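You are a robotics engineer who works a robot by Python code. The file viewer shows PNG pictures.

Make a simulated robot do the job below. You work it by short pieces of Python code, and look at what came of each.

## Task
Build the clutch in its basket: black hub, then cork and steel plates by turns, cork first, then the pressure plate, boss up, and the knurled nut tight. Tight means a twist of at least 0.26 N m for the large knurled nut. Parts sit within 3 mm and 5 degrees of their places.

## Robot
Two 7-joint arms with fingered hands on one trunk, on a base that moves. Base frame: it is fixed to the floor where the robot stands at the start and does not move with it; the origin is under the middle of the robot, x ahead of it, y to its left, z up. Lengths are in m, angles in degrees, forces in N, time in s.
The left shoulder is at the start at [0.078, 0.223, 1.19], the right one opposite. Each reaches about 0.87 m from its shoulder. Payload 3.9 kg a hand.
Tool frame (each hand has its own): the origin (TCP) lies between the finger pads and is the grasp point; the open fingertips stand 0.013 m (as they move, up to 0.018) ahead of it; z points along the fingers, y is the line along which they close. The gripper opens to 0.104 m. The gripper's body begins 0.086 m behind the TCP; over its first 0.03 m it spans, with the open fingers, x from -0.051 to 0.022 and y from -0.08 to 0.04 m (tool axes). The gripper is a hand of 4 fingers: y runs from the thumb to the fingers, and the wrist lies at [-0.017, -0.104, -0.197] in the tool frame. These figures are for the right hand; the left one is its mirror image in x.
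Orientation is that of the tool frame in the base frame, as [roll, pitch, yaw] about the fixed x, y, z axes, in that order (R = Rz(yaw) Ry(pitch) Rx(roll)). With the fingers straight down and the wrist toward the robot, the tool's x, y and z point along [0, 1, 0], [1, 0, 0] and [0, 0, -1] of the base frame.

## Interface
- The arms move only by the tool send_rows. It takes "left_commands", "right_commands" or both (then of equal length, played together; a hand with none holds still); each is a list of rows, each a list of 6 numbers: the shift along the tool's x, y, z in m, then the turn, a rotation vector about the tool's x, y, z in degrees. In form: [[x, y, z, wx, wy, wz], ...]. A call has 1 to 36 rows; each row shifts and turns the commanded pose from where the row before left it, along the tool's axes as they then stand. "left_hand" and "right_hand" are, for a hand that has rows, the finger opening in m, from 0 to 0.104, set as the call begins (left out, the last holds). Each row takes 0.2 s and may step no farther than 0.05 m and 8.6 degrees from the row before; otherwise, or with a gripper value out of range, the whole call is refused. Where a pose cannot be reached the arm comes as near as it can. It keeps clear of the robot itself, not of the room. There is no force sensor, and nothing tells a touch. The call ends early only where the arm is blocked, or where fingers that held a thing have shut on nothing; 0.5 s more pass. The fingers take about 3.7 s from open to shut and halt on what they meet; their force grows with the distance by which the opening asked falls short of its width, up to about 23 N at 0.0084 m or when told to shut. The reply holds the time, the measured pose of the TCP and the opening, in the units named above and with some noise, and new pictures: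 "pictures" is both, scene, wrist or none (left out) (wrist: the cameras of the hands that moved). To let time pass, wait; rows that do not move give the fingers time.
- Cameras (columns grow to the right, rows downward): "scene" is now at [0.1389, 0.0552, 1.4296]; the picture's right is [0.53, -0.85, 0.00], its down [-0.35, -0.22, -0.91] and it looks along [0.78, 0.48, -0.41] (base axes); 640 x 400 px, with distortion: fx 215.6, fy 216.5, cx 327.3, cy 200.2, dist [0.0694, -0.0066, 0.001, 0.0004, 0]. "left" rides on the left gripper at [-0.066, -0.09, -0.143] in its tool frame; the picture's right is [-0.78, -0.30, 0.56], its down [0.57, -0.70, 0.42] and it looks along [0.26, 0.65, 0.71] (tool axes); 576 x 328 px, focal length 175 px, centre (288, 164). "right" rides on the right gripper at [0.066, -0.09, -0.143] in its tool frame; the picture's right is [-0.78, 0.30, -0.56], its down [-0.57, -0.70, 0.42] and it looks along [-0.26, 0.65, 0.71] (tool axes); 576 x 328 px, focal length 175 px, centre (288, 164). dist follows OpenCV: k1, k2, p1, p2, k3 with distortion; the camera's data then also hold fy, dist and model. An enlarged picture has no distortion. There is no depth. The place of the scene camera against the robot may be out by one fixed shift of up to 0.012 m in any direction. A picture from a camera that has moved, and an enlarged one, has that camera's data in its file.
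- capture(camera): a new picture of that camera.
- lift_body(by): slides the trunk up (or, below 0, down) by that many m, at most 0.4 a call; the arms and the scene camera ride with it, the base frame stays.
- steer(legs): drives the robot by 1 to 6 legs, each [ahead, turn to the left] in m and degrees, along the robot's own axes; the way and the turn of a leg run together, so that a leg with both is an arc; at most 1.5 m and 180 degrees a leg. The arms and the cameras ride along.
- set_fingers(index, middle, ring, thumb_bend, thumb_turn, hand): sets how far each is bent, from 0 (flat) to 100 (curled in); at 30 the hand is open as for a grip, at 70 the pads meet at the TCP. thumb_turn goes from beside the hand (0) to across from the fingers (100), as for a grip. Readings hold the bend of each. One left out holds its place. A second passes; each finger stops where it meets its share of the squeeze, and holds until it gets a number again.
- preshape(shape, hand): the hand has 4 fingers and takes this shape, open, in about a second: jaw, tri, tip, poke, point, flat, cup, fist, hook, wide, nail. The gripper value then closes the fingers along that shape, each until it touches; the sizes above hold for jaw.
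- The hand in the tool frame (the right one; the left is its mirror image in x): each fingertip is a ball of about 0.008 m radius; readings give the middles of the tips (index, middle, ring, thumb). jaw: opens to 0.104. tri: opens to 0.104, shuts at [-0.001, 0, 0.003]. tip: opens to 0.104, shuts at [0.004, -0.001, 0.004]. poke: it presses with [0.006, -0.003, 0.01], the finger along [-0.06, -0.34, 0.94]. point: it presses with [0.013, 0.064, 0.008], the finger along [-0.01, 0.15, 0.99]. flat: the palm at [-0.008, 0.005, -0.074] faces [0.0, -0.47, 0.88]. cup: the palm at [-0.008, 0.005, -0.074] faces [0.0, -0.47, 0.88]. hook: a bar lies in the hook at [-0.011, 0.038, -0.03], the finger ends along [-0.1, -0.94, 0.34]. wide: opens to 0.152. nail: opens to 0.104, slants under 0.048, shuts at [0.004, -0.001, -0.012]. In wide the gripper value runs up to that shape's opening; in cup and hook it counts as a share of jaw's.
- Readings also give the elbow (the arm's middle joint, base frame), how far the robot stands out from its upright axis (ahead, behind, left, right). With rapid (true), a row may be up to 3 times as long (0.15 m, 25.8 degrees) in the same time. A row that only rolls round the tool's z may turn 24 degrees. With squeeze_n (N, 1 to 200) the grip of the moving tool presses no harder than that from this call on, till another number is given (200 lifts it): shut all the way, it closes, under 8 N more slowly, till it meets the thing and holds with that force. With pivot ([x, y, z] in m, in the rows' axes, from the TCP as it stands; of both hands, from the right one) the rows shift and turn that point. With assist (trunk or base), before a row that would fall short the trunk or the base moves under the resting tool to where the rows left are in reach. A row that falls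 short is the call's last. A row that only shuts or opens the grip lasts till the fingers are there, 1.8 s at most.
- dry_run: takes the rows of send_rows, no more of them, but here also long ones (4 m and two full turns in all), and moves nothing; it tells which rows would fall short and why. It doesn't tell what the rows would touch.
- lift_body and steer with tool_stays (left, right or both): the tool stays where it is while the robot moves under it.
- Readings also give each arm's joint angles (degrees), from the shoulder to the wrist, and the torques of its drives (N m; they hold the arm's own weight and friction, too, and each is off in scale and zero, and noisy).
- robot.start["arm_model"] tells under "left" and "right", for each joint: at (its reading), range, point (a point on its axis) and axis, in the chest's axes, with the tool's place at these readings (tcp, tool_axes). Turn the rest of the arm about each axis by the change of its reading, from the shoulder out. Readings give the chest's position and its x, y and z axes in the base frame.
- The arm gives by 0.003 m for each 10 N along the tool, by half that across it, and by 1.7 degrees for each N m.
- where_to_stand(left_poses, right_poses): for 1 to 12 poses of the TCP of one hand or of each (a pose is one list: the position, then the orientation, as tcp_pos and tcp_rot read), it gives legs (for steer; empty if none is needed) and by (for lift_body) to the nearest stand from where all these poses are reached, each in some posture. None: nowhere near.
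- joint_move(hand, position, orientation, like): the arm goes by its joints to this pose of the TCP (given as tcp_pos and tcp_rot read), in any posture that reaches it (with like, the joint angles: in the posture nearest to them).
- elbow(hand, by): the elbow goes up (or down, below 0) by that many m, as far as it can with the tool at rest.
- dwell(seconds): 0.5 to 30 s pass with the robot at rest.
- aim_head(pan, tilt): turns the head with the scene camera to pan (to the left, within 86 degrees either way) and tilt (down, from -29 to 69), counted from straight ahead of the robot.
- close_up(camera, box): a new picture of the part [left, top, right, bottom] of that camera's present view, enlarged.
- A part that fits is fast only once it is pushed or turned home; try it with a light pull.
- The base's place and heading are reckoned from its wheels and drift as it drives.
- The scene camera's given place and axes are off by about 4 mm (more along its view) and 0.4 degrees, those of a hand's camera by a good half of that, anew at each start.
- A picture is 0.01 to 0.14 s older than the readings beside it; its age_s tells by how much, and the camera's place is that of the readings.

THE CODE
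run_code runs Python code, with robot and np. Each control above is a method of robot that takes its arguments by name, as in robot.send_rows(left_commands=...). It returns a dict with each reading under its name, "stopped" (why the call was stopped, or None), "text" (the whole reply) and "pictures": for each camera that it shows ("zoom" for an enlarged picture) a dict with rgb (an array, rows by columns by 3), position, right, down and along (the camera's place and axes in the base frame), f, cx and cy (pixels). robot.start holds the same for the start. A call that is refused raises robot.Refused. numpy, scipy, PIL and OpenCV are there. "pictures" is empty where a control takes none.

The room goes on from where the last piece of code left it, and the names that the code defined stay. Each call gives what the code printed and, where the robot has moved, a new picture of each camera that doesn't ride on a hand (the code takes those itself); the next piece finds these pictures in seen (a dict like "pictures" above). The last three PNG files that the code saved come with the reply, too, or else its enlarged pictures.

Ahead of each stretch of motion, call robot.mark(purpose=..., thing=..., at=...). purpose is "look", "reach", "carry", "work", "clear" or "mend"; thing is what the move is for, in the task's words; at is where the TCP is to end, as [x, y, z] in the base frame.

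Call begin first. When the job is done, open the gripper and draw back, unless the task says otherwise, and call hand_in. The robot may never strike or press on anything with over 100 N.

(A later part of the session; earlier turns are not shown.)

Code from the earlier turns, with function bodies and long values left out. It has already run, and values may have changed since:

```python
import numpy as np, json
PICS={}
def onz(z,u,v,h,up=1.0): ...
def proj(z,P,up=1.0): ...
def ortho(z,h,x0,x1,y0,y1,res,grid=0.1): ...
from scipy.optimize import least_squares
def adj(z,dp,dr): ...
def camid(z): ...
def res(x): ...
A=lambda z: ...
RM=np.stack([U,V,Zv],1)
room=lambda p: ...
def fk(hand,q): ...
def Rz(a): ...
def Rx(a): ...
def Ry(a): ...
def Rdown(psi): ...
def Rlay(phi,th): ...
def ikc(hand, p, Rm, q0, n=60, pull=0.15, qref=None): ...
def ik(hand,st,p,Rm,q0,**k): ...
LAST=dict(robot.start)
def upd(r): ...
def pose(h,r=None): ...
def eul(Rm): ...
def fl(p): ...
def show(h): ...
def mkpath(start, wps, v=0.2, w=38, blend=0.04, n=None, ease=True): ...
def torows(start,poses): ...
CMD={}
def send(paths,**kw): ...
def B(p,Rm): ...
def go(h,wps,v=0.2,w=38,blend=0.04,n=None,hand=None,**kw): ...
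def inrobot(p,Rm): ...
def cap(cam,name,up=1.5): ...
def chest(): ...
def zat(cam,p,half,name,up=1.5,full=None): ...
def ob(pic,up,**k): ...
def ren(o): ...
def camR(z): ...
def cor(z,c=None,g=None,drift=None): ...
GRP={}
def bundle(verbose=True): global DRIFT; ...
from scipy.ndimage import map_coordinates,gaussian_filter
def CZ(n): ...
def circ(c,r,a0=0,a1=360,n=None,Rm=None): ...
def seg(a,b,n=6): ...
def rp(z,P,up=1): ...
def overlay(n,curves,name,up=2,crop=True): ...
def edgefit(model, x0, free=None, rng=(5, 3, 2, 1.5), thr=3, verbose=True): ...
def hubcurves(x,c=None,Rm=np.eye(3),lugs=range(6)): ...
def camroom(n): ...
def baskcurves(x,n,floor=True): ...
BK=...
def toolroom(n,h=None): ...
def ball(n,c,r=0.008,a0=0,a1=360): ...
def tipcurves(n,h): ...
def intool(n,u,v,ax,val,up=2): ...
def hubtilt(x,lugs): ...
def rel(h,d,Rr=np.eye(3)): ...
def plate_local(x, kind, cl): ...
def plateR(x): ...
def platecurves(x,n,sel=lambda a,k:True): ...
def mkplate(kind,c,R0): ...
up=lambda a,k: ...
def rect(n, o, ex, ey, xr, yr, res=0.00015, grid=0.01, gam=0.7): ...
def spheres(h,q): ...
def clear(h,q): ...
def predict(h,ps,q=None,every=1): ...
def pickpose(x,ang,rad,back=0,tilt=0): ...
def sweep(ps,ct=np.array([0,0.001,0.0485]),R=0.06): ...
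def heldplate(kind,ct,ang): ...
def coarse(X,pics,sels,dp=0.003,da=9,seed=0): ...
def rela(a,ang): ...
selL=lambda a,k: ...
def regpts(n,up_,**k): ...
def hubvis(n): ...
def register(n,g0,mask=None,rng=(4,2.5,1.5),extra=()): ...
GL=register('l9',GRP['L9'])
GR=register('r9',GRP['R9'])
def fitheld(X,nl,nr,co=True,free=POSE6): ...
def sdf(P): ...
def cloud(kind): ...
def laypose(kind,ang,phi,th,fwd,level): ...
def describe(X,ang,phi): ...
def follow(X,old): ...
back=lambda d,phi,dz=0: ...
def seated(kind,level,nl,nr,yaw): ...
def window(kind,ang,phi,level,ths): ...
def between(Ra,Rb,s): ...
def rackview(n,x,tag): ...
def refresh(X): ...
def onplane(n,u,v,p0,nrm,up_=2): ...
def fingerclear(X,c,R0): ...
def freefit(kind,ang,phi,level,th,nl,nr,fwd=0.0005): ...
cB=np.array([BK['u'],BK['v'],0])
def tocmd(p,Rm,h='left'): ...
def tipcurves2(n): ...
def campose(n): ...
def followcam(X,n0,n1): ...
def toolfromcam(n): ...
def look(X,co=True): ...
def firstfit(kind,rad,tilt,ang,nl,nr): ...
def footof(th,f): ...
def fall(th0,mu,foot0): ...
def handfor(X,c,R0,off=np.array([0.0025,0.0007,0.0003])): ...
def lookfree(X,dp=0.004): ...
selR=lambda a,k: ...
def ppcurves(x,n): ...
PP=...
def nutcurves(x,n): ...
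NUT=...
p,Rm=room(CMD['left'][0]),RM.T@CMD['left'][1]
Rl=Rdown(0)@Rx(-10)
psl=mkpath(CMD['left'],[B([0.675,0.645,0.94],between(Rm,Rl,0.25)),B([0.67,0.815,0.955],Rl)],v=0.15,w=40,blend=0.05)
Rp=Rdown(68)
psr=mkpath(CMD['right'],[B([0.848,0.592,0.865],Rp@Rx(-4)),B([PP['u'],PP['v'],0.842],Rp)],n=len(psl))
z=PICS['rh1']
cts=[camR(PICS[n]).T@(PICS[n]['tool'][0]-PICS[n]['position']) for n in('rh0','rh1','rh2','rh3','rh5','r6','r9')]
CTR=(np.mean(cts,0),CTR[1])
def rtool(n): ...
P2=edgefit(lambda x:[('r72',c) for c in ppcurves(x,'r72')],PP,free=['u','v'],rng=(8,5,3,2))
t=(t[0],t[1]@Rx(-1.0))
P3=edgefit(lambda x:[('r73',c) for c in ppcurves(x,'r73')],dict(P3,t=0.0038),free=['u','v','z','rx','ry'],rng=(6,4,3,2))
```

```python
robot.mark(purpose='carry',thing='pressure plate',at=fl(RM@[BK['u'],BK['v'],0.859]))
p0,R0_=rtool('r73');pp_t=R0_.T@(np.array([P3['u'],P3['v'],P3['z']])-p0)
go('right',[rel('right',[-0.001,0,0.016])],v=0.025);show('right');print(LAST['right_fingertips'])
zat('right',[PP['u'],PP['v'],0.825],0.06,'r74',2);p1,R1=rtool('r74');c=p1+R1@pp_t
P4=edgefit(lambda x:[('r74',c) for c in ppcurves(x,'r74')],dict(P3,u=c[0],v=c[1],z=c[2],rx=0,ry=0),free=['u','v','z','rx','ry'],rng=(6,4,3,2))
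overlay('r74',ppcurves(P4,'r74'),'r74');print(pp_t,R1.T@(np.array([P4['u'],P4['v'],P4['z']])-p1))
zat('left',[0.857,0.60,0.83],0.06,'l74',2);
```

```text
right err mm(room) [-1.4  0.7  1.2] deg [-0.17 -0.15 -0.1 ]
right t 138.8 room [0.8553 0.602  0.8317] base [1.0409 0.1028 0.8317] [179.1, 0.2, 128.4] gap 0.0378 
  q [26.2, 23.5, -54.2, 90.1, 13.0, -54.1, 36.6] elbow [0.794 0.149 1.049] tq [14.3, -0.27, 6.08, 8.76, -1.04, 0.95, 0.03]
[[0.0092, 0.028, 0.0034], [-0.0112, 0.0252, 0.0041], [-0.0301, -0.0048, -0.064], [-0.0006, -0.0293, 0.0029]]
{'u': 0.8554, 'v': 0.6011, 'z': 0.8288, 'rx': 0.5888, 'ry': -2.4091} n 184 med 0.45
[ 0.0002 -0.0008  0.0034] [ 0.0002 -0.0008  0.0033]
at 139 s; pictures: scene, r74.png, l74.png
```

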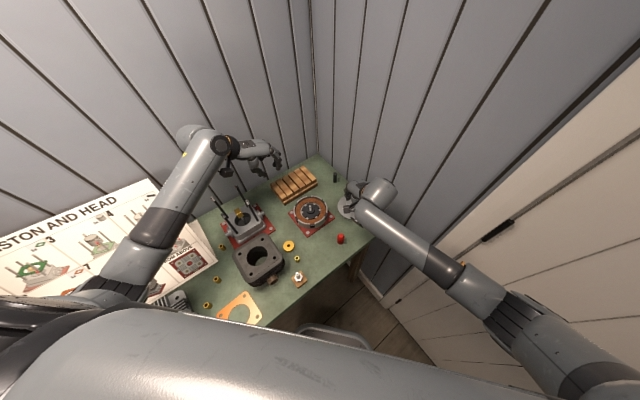

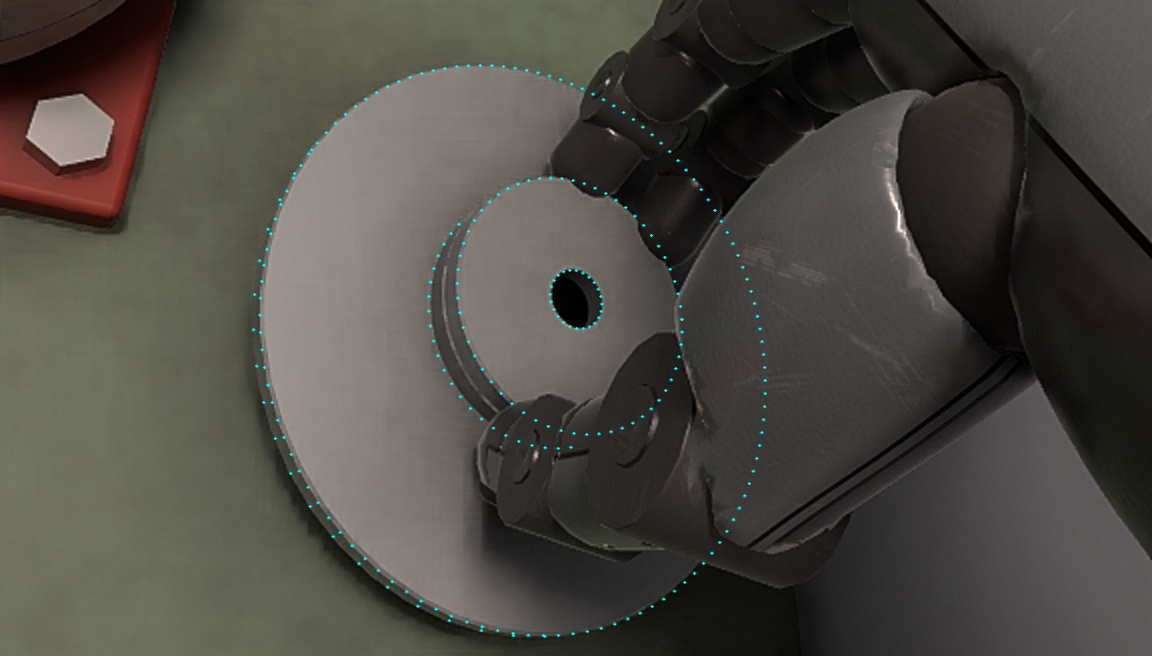

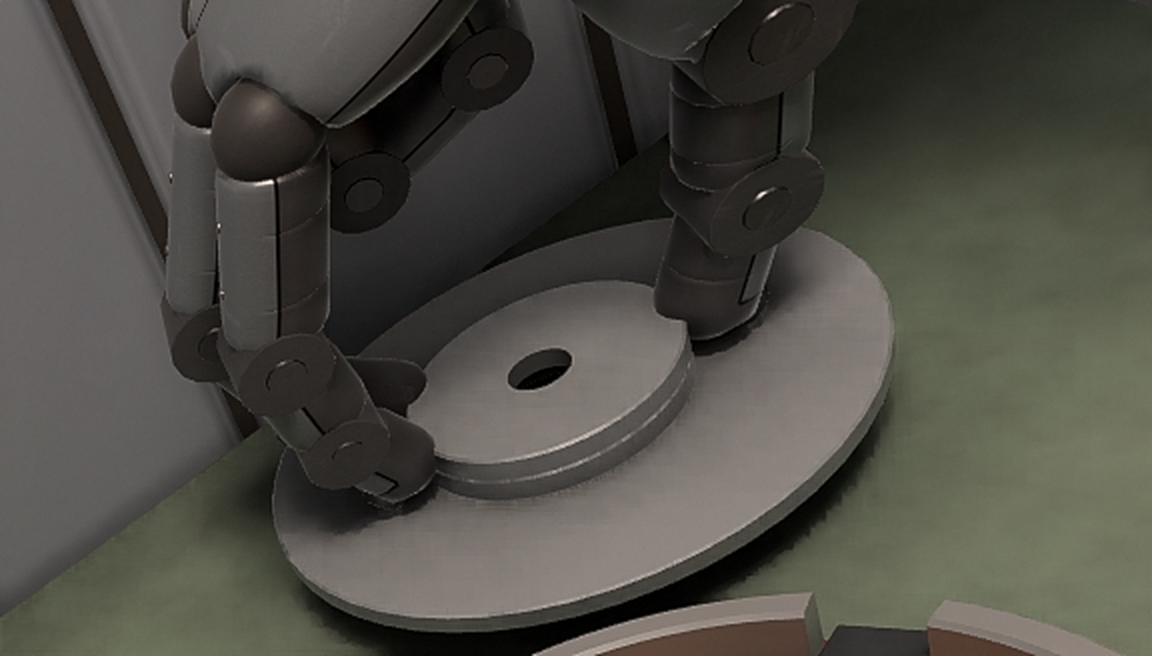

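```python
import inspect
print(PP,P4,NUT,BK,cB)
show('right');show('left')
```

```text
{'u': np.float64(0.8584686643909211), 'v': np.float64(0.60229529075007), 'z': np.float64(0.8124674496194375), 'rh': np.float64(0.0054336000832228525), 'rb': np.float64(0.02362762796349757), 'hb': np.float64(0.011216412703135196), 'R': 0.0533, 't': 0.0038, 'rx': 0, 'ry': 0} {'u': np.float64(0.8553748939089305), 'v': np.float64(0.6011122712447303), 'z': np.float64(0.8288090726199032), 'rh': np.float64(0.0054336000832228525), 'rb': np.float64(0.02362762796349757), 'hb': np.float64(0.010851657980415364), 'R': 0.0533, 't': 0.0038, 'rx': np.float64(0.5887745606016597), 'ry': np.float64(-2.4091390985233394)} {'u': np.float64(0.591682042015646), 'v': np.float64(0.6191313961790021), 'z': np.float64(0.8160705009336625), 'rh': np.float64(0.00521775654588439), 'R': np.float64(0.017624555006180747), 'h': 0.012, 'rx': 0, 'ry': 0} {'u': np.float64(0.7198338679815001), 'v': np.float64(0.6701750444047379), 'a': np.float64(-0.7656414349274707), 'w': np.float64(7.901344003453616), 'zt': 0.8465, 'ro': 0.0587, 'ri': 0.0549, 'ch': 0.0, 'zf': np.float64(0.8229670185452348), 'rs': np.float64(0.007923421040545752), 'zs': np.float64(0.8663211275462913), 'rt': np.float64(0.003950430312388201)} [0.7198 0.6702 0.    ]
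right t 138.8 room [0.8553 0.602  0.8317] base [1.0409 0.1028 0.8317] [179.1, 0.2, 128.4] gap 0.0378 
  q [26.2, 23.5, -54.2, 90.1, 13.0, -54.1, 36.6] elbow [0.794 0.149 1.049] tq [14.3, -0.27, 6.08, 8.76, -1.04, 0.95, 0.03]
left t 138.8 room [0.6699 0.8133 0.9558] base [0.9836 0.378  0.9558] [170.4, 0.1, 60.7] gap 0.0302 
  q [5.9, 36.7, -1.6, 109.0, 59.6, -67.3, -26.4] elbow [0.266 0.612 1.058] tq [6.64, 5.89, 7.04, 8.04, -0.44, 0.82, 0.09]
at 139 s; pictures: none, as the robot has not moved
```

```python
print(room(CMD['right'][0]),RM.T@CMD['right'][1],pp_t,GL,GR)
```

```text
[0.8568 0.6013 0.8305] [[-0.9272  0.3745  0.0065]
 [ 0.3746  0.927   0.0162]
 [-0.      0.0175 -0.9998]] [ 0.0002 -0.0008  0.0034] [ 0.0027 -0.0005  0.0007 -0.0025 -0.0038  0.0014] [-0.0002 -0.0002 -0.0012  0.0011  0.0023  0.0012]
at 139 s; pictures: none, as the robot has not moved
```

```python
Rc_=RM.T@CMD['right'][1]
p0=room(CMD['right'][0])
w1=B([p0[0],p0[1],0.897],Rc_);w2=B([0.7208,0.6707,0.895],Rc_)
ps=mkpath(CMD['right'],[w1,w2],v=0.08,blend=0.025)
predict('right',ps,every=3)
print(robot.dry_run(right_commands=torows(CMD['right'],ps))['text'][:300])
robot.mark(purpose='carry',thing='pressure plate',at=fl(RM@[0.7198,0.6702,0.859]))
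send({'right':ps});show('right')
zat('right',[0.72,0.67,0.88],0.075,'r60',1.5)
zat('left',[0.72,0.67,0.865],0.08,'l60',1.5)
zat('scene',[0.72,0.67,0.865],0.085,'s60',1.5)
```

```text
0 [ 26.  24. -54.  91.  14. -54.  36.] 0.0 elbow [0.8  0.15 1.05] {'side': 0.017, 'back': 0.282, 'stud': 0.257, 'cyl': 0.209, 'poster': 0.411, 'arm': 0.249}
3 [ 28.  26. -52.  97.  16. -60.  36.] 0.0 elbow [0.81 0.15 1.06] {'side': 0.017, 'back': 0.282, 'stud': 0.261, 'cyl': 0.229, 'poster': 0.411, 'arm': 0.243}
6 [ 29.  23. -53.  99.  15. -65.  38.] 0.0 elbow [0.81 0.16 1.06] {'side': 0.041, 'back': 0.27, 'stud': 0.239, 'cyl': 0.221, 'poster': 0.384, 'arm': 0.214}
9 [ 30.  18. -56.  97.  10. -67.  42.] 0.0 elbow [0.79 0.18 1.05] {'side': 0.061, 'back': 0.248, 'stud': 0.197, 'cyl': 0.191, 'poster': 0.337, 'arm': 0.172}
12 [ 31.  12. -59.  94.   7. -68.  45.] 0.0 elbow [0.77 0.21 1.05] {'side': 0.079, 'back': 0.227, 'stud': 0.156, 'cyl': 0.165, 'poster': 0.291, 'arm': 0.133}
15 [ 32.   8. -61.  91.   5. -69.  48.] 0.0 elbow [0.76 0.22 1.05] {'side': 0.092, 'back': 0.213, 'stud': 0.131, 'cyl': 0.152, 'poster': 0.26, 'arm': 0.109}
every row is in reach
right fingertips at the last pose, as now bent (base frame): [[0.973, 0.253, 0.892], [0.984, 0.236, 0.892], [0.971, 0.202, 0.96], [0.935, 0.21, 0.892]]
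right err mm(room) [-0.8 -0.2  0.9] deg [ 0.13  0.06 -0.1 ]
right t 142.5 room [0.72   0.6705 0.8959] base [0.9568 0.229  0.8959] [178.9, -0.1, 128.4] gap 0.0378 
  q [35.1, 10.6, -64.1, 91.5, 7.0, -68.9, 51.2] elbow [0.775 0.224 1.062] tq [13.11, -3.3, 6.28, 9.18, -1.11, 0.96, -0.04]
at 142 s; pictures: scene, r60.png, l60.png, s60.png
```

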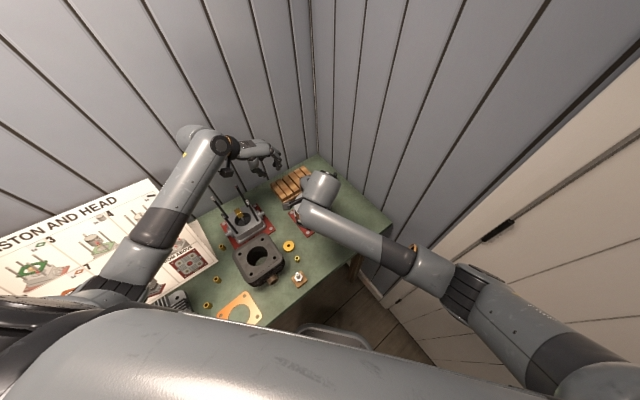

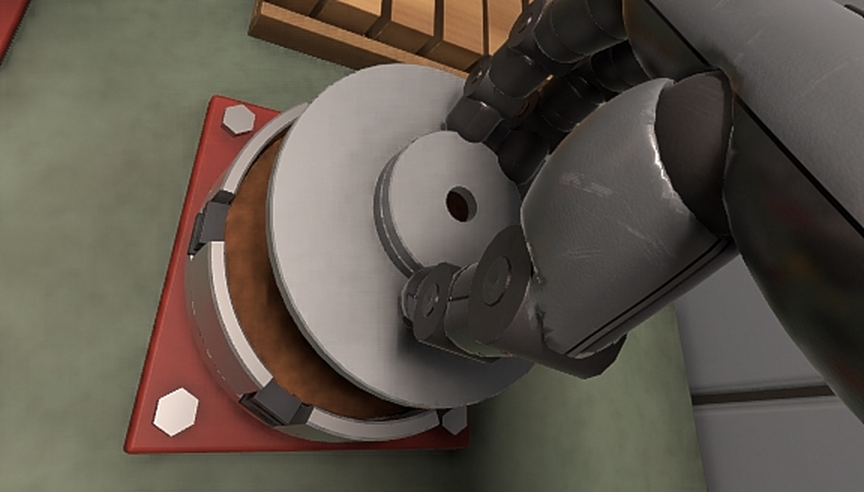

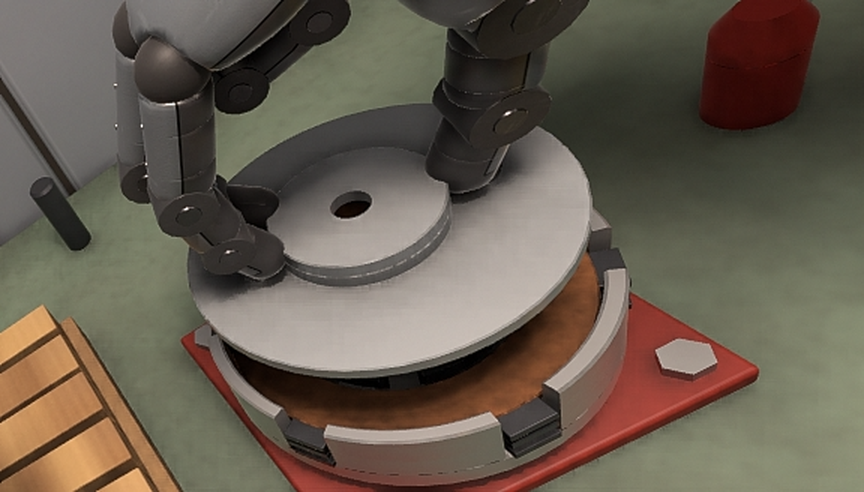

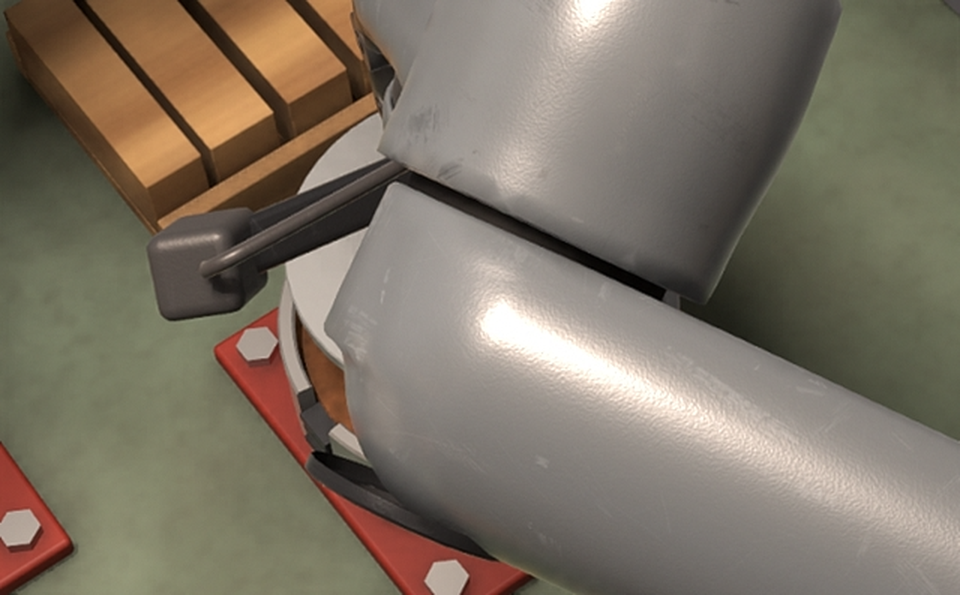

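```python
def vis_disc(n,P,c,R):
    o=camroom(n);s=(c[2]-o[2])/(P[:,2]-o[2]);X=o+(P-o)*s[:,None]
    return (np.linalg.norm(X[:,:2]-c[:2],axis=1)>R)|(s>1)
def register2(n,g0,cs,vis=None,rng=(4,2.5,1.5),sp=0.002,sr=0.002):
    z=PICS[n];z['grp']=n;GRP[n]=np.array(g0,float)
    IM=[gaussian_filter(z['rgb'][...,k].astype(float),0.7) for k in range(3)];H,W=IM[0].shape
    P=np.concatenate(cs);T=np.concatenate([np.gradient(q,axis=0) for q in cs])*0.2
    if vis is not None: m=vis(P);P=P[m];T=T[m]
    for R_ in rng:
        zz=CZ(n);uv=rp(zz,P);t=rp(zz,P+T)-uv;t/=np.linalg.norm(t,axis=1)[:,None]+1e-9;nn=np.stack([-t[:,1],t[:,0]],1)
        ss=np.arange(-R_-0.5,R_+0.51,0.125);Q=uv[:,None]+ss[None,:,None]*nn[:,None]
        g=np.sqrt(sum(np.gradient(map_coordinates(I,[Q[...,1],Q[...,0]],order=3,mode='nearest'),0.125,axis=1)**2 for I in IM)/3)
        k=g.argmax(1);ok=(g.max(1)>5)&(k>0)&(k<len(ss)-1)&(uv[:,0]>2)&(uv[:,0]<W-3)&(uv[:,1]>2)&(uv[:,1]<H-3);q=uv+ss[k][:,None]*nn
        def res(v): return np.r_[((rp(cor(z,None,v),P)-q)*nn).sum(1)[ok],np.tile((v[:3]-g0[:3])/sp,4),np.tile((v[3:]-g0[3:])/sr,8)]
        s=least_squares(res,GRP[n],x_scale=0.001,loss='cauchy',f_scale=0.5);GRP[n]=s.x
    print(n,'reg',(room(s.x[:3])*1000).round(1),np.degrees(room(s.x[3:])).round(2),'n',ok.sum(),'med',np.median(np.abs(s.fun[:ok.sum()])).round(2))
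    return P
c_=np.array([0.72,0.67,0.881])
print(room(GL[:3])*1000,np.degrees(room(GL[3:])),room(GR[:3])*1000,np.degrees(room(GR[3:])))
Pl=register2('l60',GL,baskcurves(BK,'l60')[:-4],lambda P:vis_disc('l60',P,c_,0.056))
Pr=register2('r60',GR,baskcurves(BK,'r60')[:-4],lambda P:vis_disc('r60',P,c_,0.056))
pt,Rt=rtool('r60');print(pt,pt+Rt@pp_t)
x0=dict(P4);x0.update(u=0.7198,v=0.6698,z=0.8915)
P5=edgefit(lambda x:[(n,c) for n in('l60','r60') for c in ppcurves(x,n)],x0,free=['u','v','z','rx','ry','hb'])
P5l=edgefit(lambda x:[(n,c) for n in('l60',) for c in ppcurves(x,n)],P5,free=['u','v','z','rx','ry'])
P5r=edgefit(lambda x:[(n,c) for n in('r60',) for c in ppcurves(x,n)],P5,free=['u','v','z','rx','ry'])
P5a=edgefit(lambda x:[(n,c) for n in('l60','r60') for c in ppcurves(x,n)],P5,free=['u','v','z','rx','ry','hb','R','rb','rh','t'])
overlay('l60',ppcurves(P5,'l60')+[Pl],'o1');overlay('r60',ppcurves(P5,'r60')+[Pr],'o2');
```

```text
[2.571  0.8708 0.6893] [-0.0165 -0.2563  0.08  ] [-0.0914 -0.2518 -1.1647] [-0.0124  0.1475  0.0713]
l60 reg [2.  0.3 0.4] [-0.02 -0.25  0.08] n 58 med 0.69
r60 reg [ 1.  -0.2 -2.1] [-0.01  0.14  0.07] n 100 med 0.43
[0.7212 0.6721 0.8958] [0.7208 0.6715 0.8924]
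{'u': 0.7208, 'v': 0.671, 'z': 0.891, 'rx': -0.456, 'ry': -2.2906, 'hb': 0.0096} n 264 med 0.53
{'u': 0.7221, 'v': 0.6693, 'z': 0.8887, 'rx': 0.3974, 'ry': -7.3133} n 121 med 0.65
{'u': 0.7211, 'v': 0.6712, 'z': 0.8904, 'rx': 2.0173, 'ry': -1.8764} n 176 med 0.47
{'u': 0.7198, 'v': 0.6705, 'z': 0.8925, 'rx': 0.1839, 'ry': -2.6401, 'hb': 0.0099, 'R': 0.0526, 'rb': 0.0232, 'rh': 0.0053, 't': 0.0046} n 259 med 0.39
at 142 s; pictures: o1.png, o2.png
```

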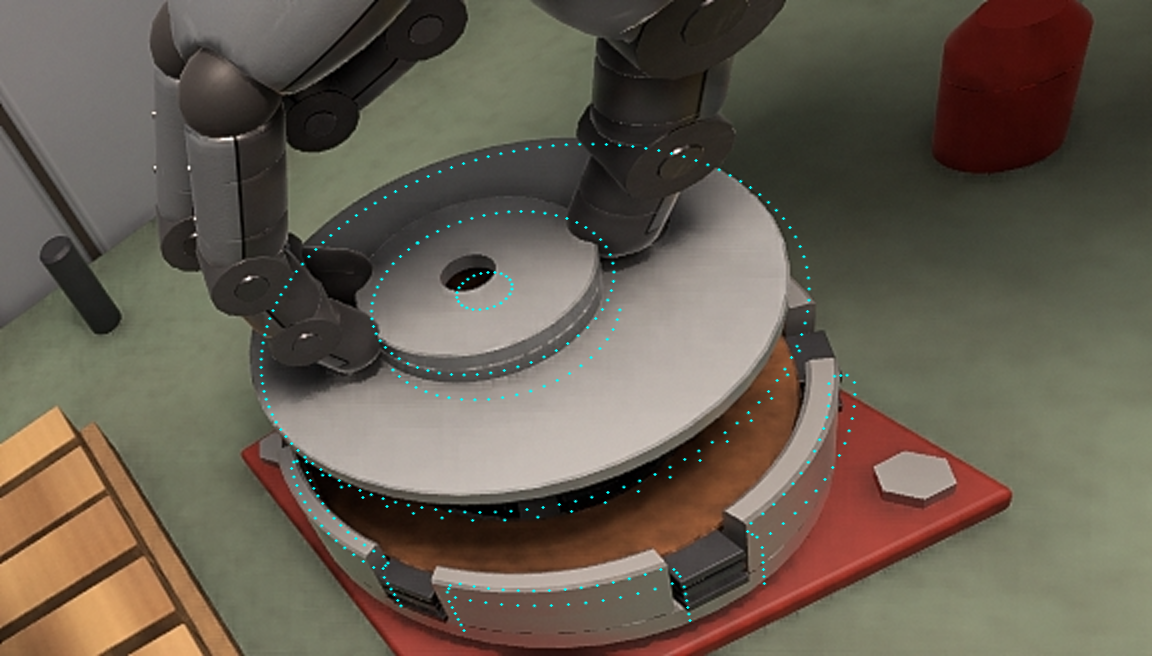

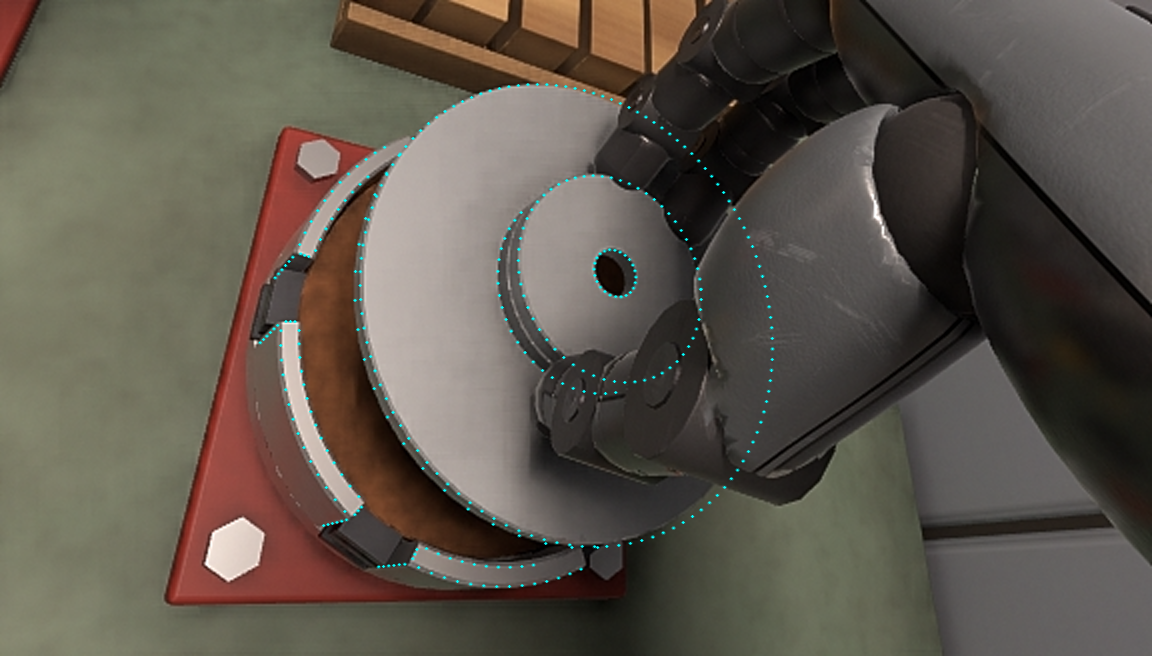

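```python
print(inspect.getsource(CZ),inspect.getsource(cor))
print({k:(room(v[:3])*1000).round(1).tolist()+np.degrees(room(v[3:])).round(2).tolist() for k,v in list(GRP.items())[-12:]})
def gridreg(n,g0,P,span=0.008,step=0.0005):
    z=PICS[n];I=z['rgb'].astype(float);G=np.sqrt(sum(gaussian_filter(I[...,k],1.0,order=o)**2 for k in range(3) for o in((0,1),(1,0))));G=np.minimum(G,25)
    best=[]
    for a in np.arange(-span,span+1e-9,step):
        for b in np.arange(-span,span+1e-9,step):
            g=np.array(g0,float);g[:3]+=a*np.array(z['right'])+b*np.array(z['down'])
            uv=rp(cor(z,None,g),P);best.append((map_coordinates(G,[uv[:,1],uv[:,0]],order=1).mean(),a,b,g))
    best.sort(key=lambda t:-t[0]);print([(round(t[0],1),round(t[1],4),round(t[2],4)) for t in best[:3]]);return best[0][3]
g=gridreg('l60',np.zeros(6),Pl)
Pl=register2('l60',g,baskcurves(BK,'l60')[:-4],lambda P:vis_disc('l60',P,c_,0.056),rng=(2.5,1.5))
P5=edgefit(lambda x:[(n,c) for n in('l60','r60') for c in ppcurves(x,n)],P5,free=['u','v','z','rx','ry','hb'])
P5l=edgefit(lambda x:[(n,c) for n in('l60',) for c in ppcurves(x,n)],P5,free=['u','v','z','rx','ry'])
P5a=edgefit(lambda x:[(n,c) for n in('l60','r60') for c in ppcurves(x,n)],P5,free=['u','v','z','rx','ry','hb','R','rb','rh','t'],rng=(2,1.5))
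overlay('l60',ppcurves(P5a,'l60')+[Pl],'o1');overlay('r60',ppcurves(P5a,'r60')+[Pr],'o2');
```

```text
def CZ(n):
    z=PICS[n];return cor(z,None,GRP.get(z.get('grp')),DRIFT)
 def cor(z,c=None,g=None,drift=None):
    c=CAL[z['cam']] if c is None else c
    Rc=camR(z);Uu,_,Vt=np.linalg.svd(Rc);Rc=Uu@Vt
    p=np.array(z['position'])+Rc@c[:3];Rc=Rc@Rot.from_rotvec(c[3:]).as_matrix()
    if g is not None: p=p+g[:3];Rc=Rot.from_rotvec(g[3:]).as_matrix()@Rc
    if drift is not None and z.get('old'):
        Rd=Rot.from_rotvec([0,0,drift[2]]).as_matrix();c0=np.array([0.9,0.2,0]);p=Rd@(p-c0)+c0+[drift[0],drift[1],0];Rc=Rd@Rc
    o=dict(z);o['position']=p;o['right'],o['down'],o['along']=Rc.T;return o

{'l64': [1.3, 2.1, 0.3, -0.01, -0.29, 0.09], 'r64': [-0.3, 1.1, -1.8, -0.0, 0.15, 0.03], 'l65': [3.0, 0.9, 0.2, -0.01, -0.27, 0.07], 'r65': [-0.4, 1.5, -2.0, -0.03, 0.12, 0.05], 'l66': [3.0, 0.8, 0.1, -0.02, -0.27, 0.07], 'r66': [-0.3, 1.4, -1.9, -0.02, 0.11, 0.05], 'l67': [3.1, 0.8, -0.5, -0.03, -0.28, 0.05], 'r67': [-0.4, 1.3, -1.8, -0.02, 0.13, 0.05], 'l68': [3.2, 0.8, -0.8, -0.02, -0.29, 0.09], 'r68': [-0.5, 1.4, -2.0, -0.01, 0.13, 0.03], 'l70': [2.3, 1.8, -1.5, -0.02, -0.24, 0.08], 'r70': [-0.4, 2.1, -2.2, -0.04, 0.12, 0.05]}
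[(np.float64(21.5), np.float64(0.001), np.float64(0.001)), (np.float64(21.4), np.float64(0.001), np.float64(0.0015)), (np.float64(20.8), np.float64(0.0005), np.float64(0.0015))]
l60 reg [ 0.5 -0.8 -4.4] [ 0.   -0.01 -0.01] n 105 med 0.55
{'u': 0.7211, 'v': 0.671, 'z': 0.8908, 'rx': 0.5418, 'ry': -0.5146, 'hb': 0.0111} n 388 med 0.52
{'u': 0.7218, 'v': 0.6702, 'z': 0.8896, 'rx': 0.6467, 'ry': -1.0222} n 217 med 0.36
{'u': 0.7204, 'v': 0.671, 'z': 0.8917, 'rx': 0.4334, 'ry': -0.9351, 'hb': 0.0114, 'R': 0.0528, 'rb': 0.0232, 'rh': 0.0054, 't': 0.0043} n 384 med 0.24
at 142 s; pictures: o1.png, o2.png
```

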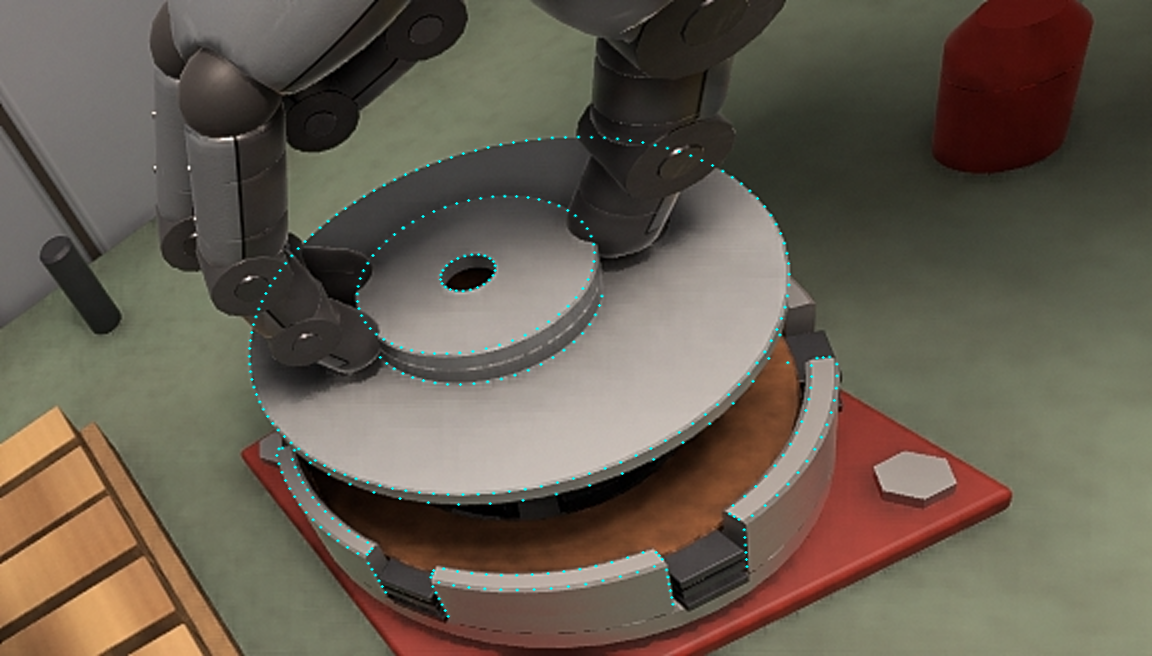

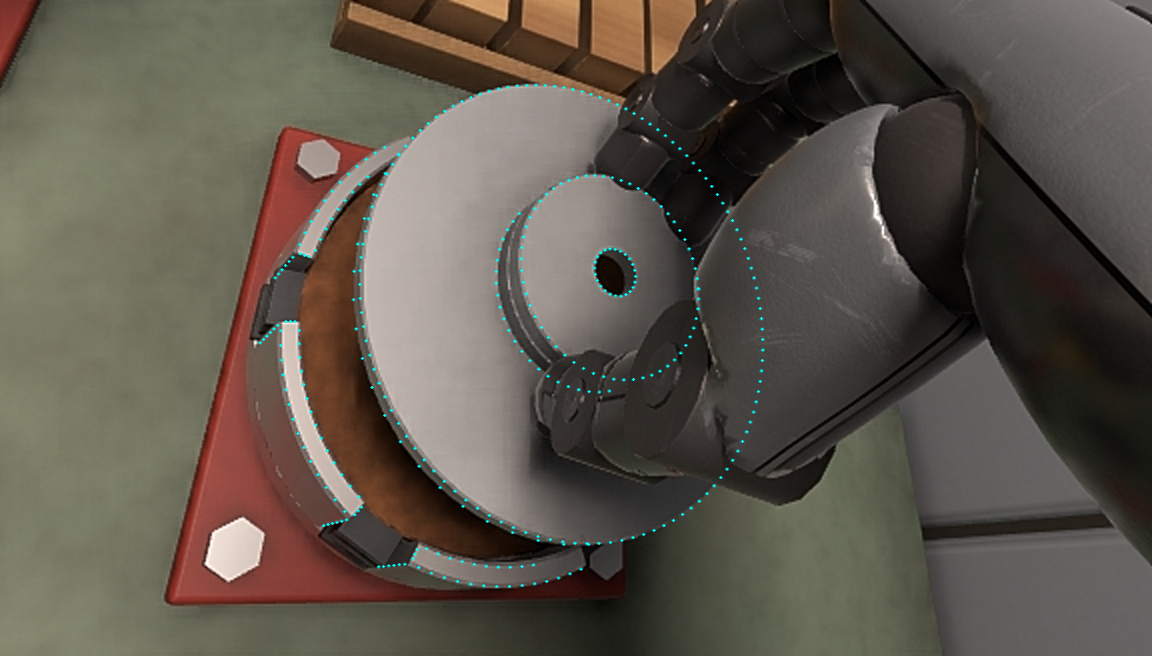

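```python
GL2=GRP['l60'].copy();GR2=GRP['r60'].copy()
go('right',[rel('right',[-0.0006,-0.0008,-0.016],Ry(0.9)@Rx(-0.45))],v=0.03)
show('right')
def lookpp(k,x0):
    global GL2,GR2
    l,r='l%d'%k,'r%d'%k;c=np.array([x0['u'],x0['v'],x0['z']-0.0114])
    zat('right',[0.72,0.67,c[2]-0.005],0.075,r,1.5);zat('left',[0.72,0.67,0.858],0.075,l,1.5)
    vl=lambda P:vis_disc(l,P,c,0.055);vr=lambda P:vis_disc(r,P,c,0.055)
    PICS[l]['grp']=l;GRP[l]=GL2.copy();PICS[r]['grp']=r;GRP[r]=GR2.copy()
    out=[]
    for n,g0,v in((l,GL2,vl),(r,GR2,vr)):
        cs=baskcurves(BK,n)[:-4];P=np.concatenate(cs);P=P[v(P)]
        g=gridreg(n,g0,P,span=0.002,step=0.0004)
        out.append(register2(n,g,cs,v,rng=(2.5,1.5)))
    GL2=GRP[l].copy();GR2=GRP[r].copy()
    x=edgefit(lambda x:[(n,c) for n in(l,r) for c in ppcurves(x,n)],x0,free=['u','v','z','rx','ry'])
    overlay(l,ppcurves(x,l)+[out[0]],'o1');overlay(r,ppcurves(x,r)+[out[1]],'o2');print('tool',rtool(r)[0]);return x
P6=lookpp(100,dict(P5a,u=0.7198,v=0.6702,z=0.8757,rx=0,ry=0))
```

```text
right err mm(room) [ 0.3 -0.3  1. ] deg [ 0.03 -0.08  0.  ]
right t 144.5 room [0.7205 0.6696 0.88  ] base [0.9568 0.228  0.88  ] [179.7, -0.6, 128.5] gap 0.038 
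  q [34.4, 10.2, -64.5, 89.4, 7.1, -67.0, 51.2] elbow [0.769 0.224 1.059] tq [12.93, -3.41, 5.96, 9.09, -1.1, 0.85, -0.03]
[(np.float64(22.3), np.float64(0.0), np.float64(0.0004)), (np.float64(22.0), np.float64(0.0), np.float64(0.0)), (np.float64(21.8), np.float64(-0.0004), np.float64(0.0))]
l100 reg [ 0.6 -0.8 -4.7] [-0.   -0.01 -0.02] n 102 med 0.56
[(np.float64(19.8), np.float64(0.002), np.float64(-0.0012)), (np.float64(19.6), np.float64(0.002), np.float64(-0.0016)), (np.float64(17.9), np.float64(0.002), np.float64(-0.0008))]
r100 reg [ 3.1  1.2 -1. ] [-0.01  0.14  0.07] n 101 med 0.47
{'u': 0.7195, 'v': 0.6705, 'z': 0.8759, 'rx': 0.1381, 'ry': -0.1619} n 373 med 0.25
tool [0.7185 0.67   0.8792]
at 145 s; pictures: scene, l100.png, o1.png, o2.png
```

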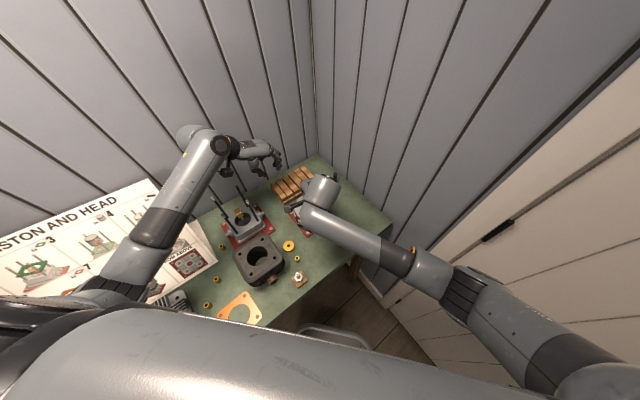

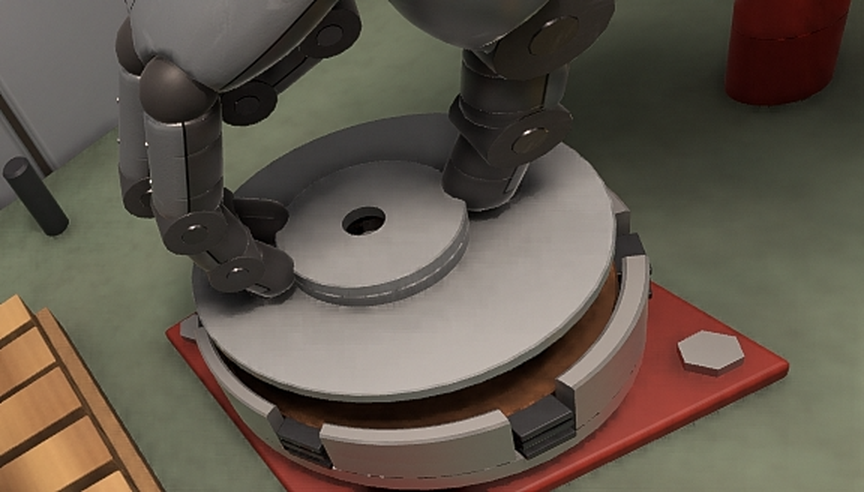

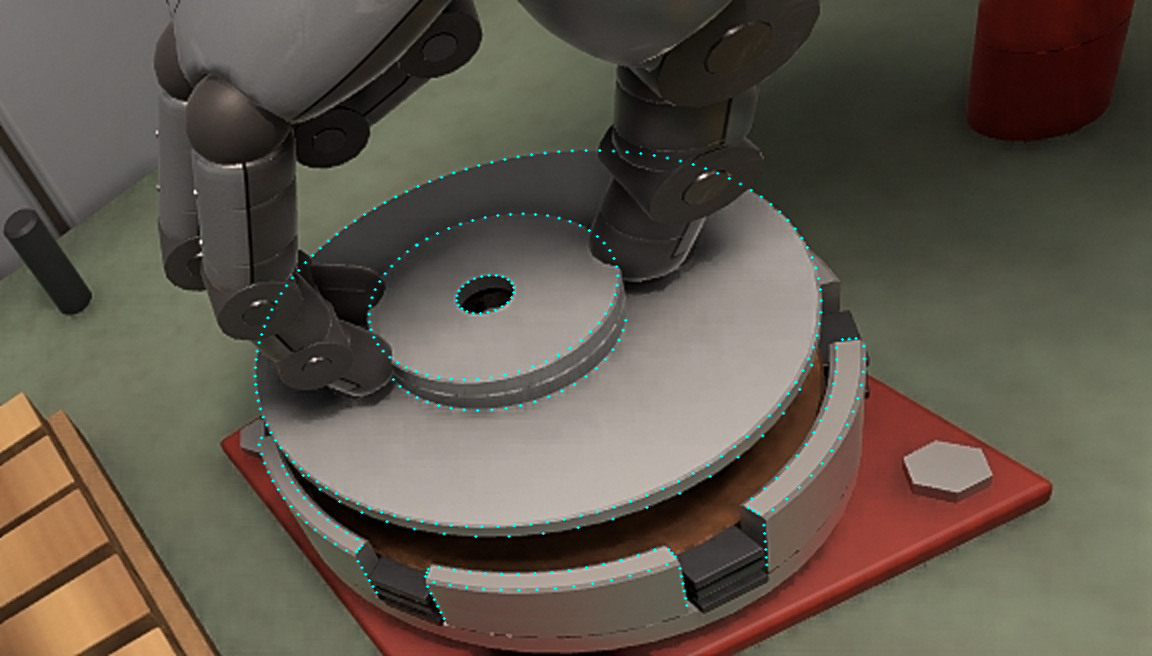

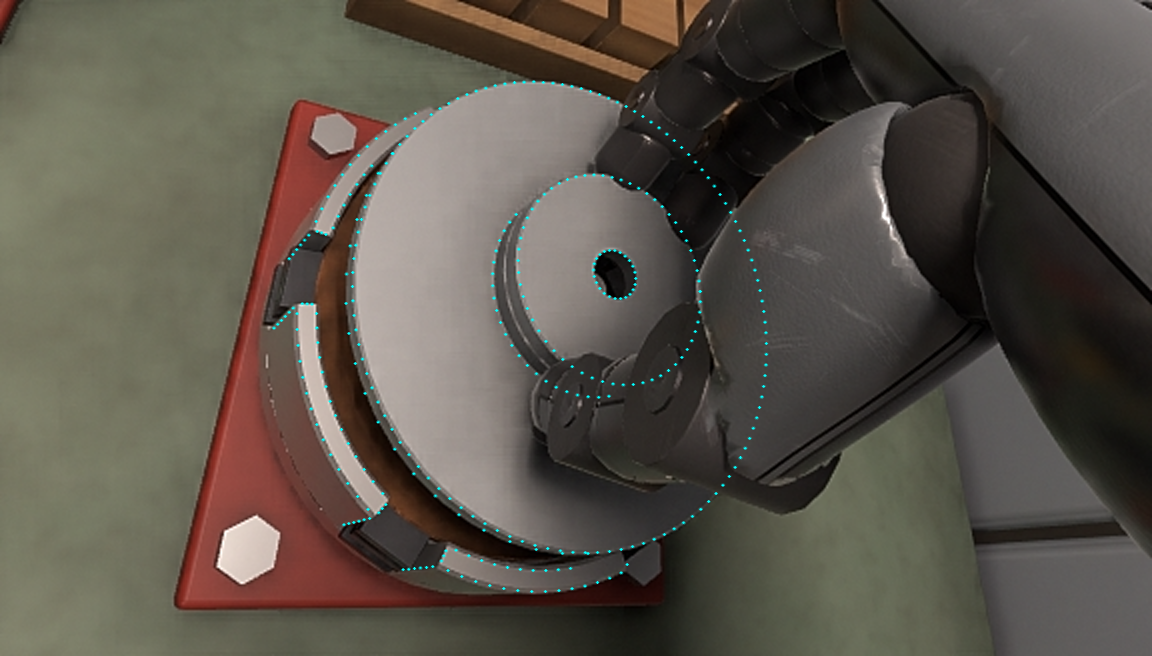

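```python
go('right',[rel('right',[0.0002,-0.0002,-0.0115])],v=0.018)
show('right')
P7=lookpp(101,dict(P6,u=0.7198,v=0.6702,z=0.8645,rx=0,ry=0))
```

```text
right err mm(room) [ 1.1 -0.1  1.7] deg [-0.03  0.05  0.  ]
right t 145.9 room [0.7215 0.6696 0.8692] base [0.9577 0.2275 0.8692] [179.8, -0.7, 128.5] gap 0.038 
  q [33.9, 10.0, -64.9, 87.8, 6.6, -65.3, 51.4] elbow [0.769 0.222 1.055] tq [13.14, -4.41, 5.9, 8.69, -1.18, 0.93, 0.02]
[(np.float64(22.0), np.float64(0.0), np.float64(0.0)), (np.float64(21.3), np.float64(0.0), np.float64(-0.0004)), (np.float64(21.3), np.float64(0.0004), np.float64(0.0))]
l101 reg [ 0.5 -0.7 -4.3] [-0.   -0.02 -0.03] n 124 med 0.61
[(np.float64(12.8), np.float64(-0.002), np.float64(-0.0004)), (np.float64(12.4), np.float64(-0.002), np.float64(-0.0008)), (np.float64(11.7), np.float64(-0.002), np.float64(0.0))]
r101 reg [ 0.6  1.6 -2.1] [-0.01  0.14  0.07] n 95 med 0.34
{'u': 0.7207, 'v': 0.6704, 'z': 0.8651, 'rx': -0.2426, 'ry': -0.1561} n 378 med 0.35
tool [0.7225 0.6697 0.8688]
at 146 s; pictures: scene, l101.png, o1.png, o2.png
```

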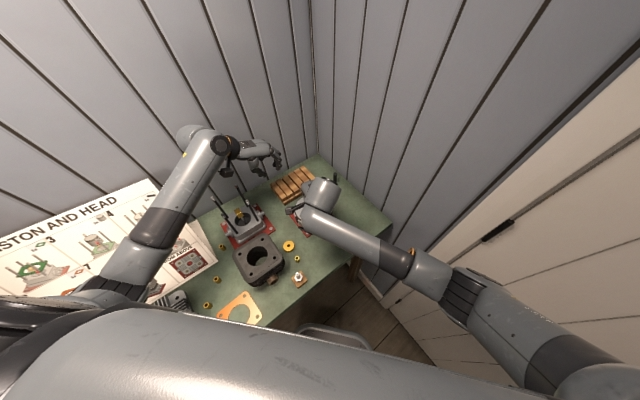

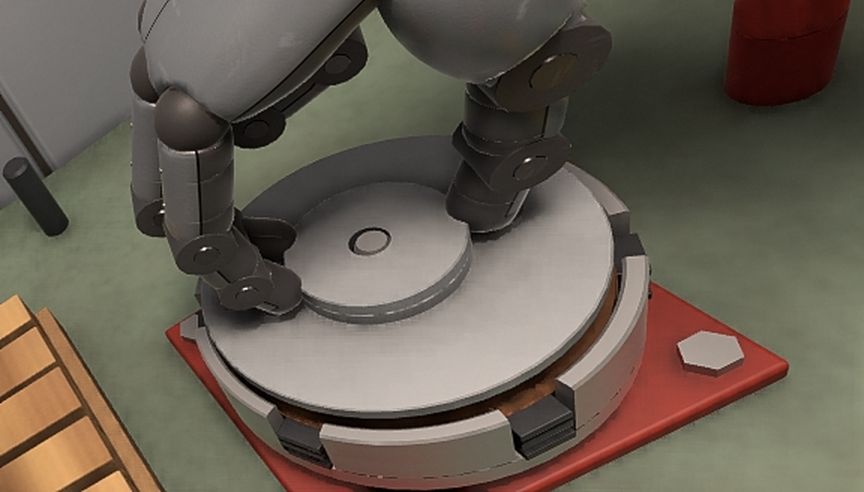

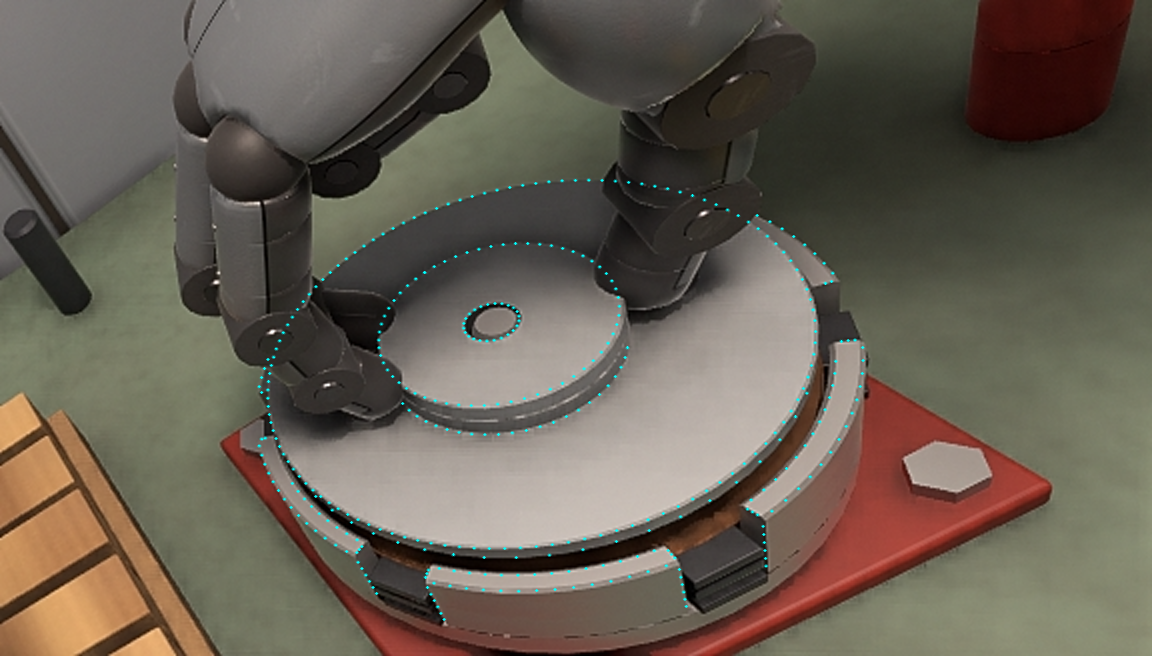

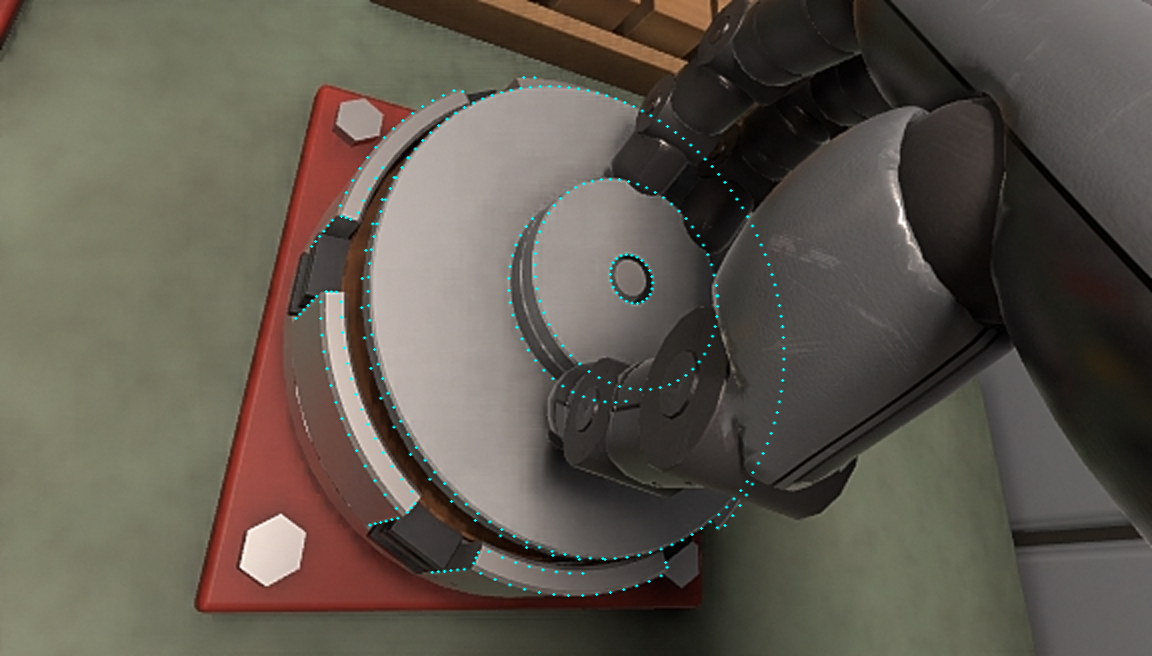

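```python
go('right',[rel('right',[-0.0006,-0.0001,-0.0108])],v=0.016)
show('right');print(LAST['right_fingertips'])
P8=lookpp(102,dict(P6,u=0.72,v=0.6702,z=0.8548,rx=0,ry=0))
```

```text
right err mm(room) [ 1.1 -1.2  2.1] deg [-0.01 -0.17  0.1 ]
right t 147.4 room [0.7209 0.6684 0.8588] base [0.9566 0.2268 0.8588] [179.7, -0.5, 128.6] gap 0.0372 
  q [33.3, 9.7, -65.5, 86.4, 5.7, -63.9, 51.8] elbow [0.763 0.222 1.05 ] tq [12.62, -4.37, 5.39, 8.5, -1.12, 0.93, 0.05]
[[0.0095, 0.0282, 0.0042], [-0.0112, 0.0252, 0.0041], [-0.0301, -0.0048, -0.064], [-0.0004, -0.0288, 0.0032]]
[(np.float64(18.8), np.float64(0.0), np.float64(0.0)), (np.float64(18.8), np.float64(-0.0004), np.float64(0.0)), (np.float64(18.5), np.float64(0.0), np.float64(0.0004))]
l102 reg [ 1.  -0.8 -4.5] [-0.01 -0.02 -0.04] n 140 med 0.47
[(np.float64(17.7), np.float64(0.0008), np.float64(0.0008)), (np.float64(17.6), np.float64(0.0004), np.float64(0.0008)), (np.float64(16.9), np.float64(0.0004), np.float64(0.0012))]
r102 reg [ 0.8  0.7 -1.3] [-0.01  0.14  0.08] n 138 med 0.51
{'u': 0.7198, 'v': 0.67, 'z': 0.8553, 'rx': -0.1476, 'ry': -0.2701} n 336 med 0.5
tool [0.7202 0.6698 0.8587]
at 147 s; pictures: scene, l102.png, o1.png, o2.png
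```

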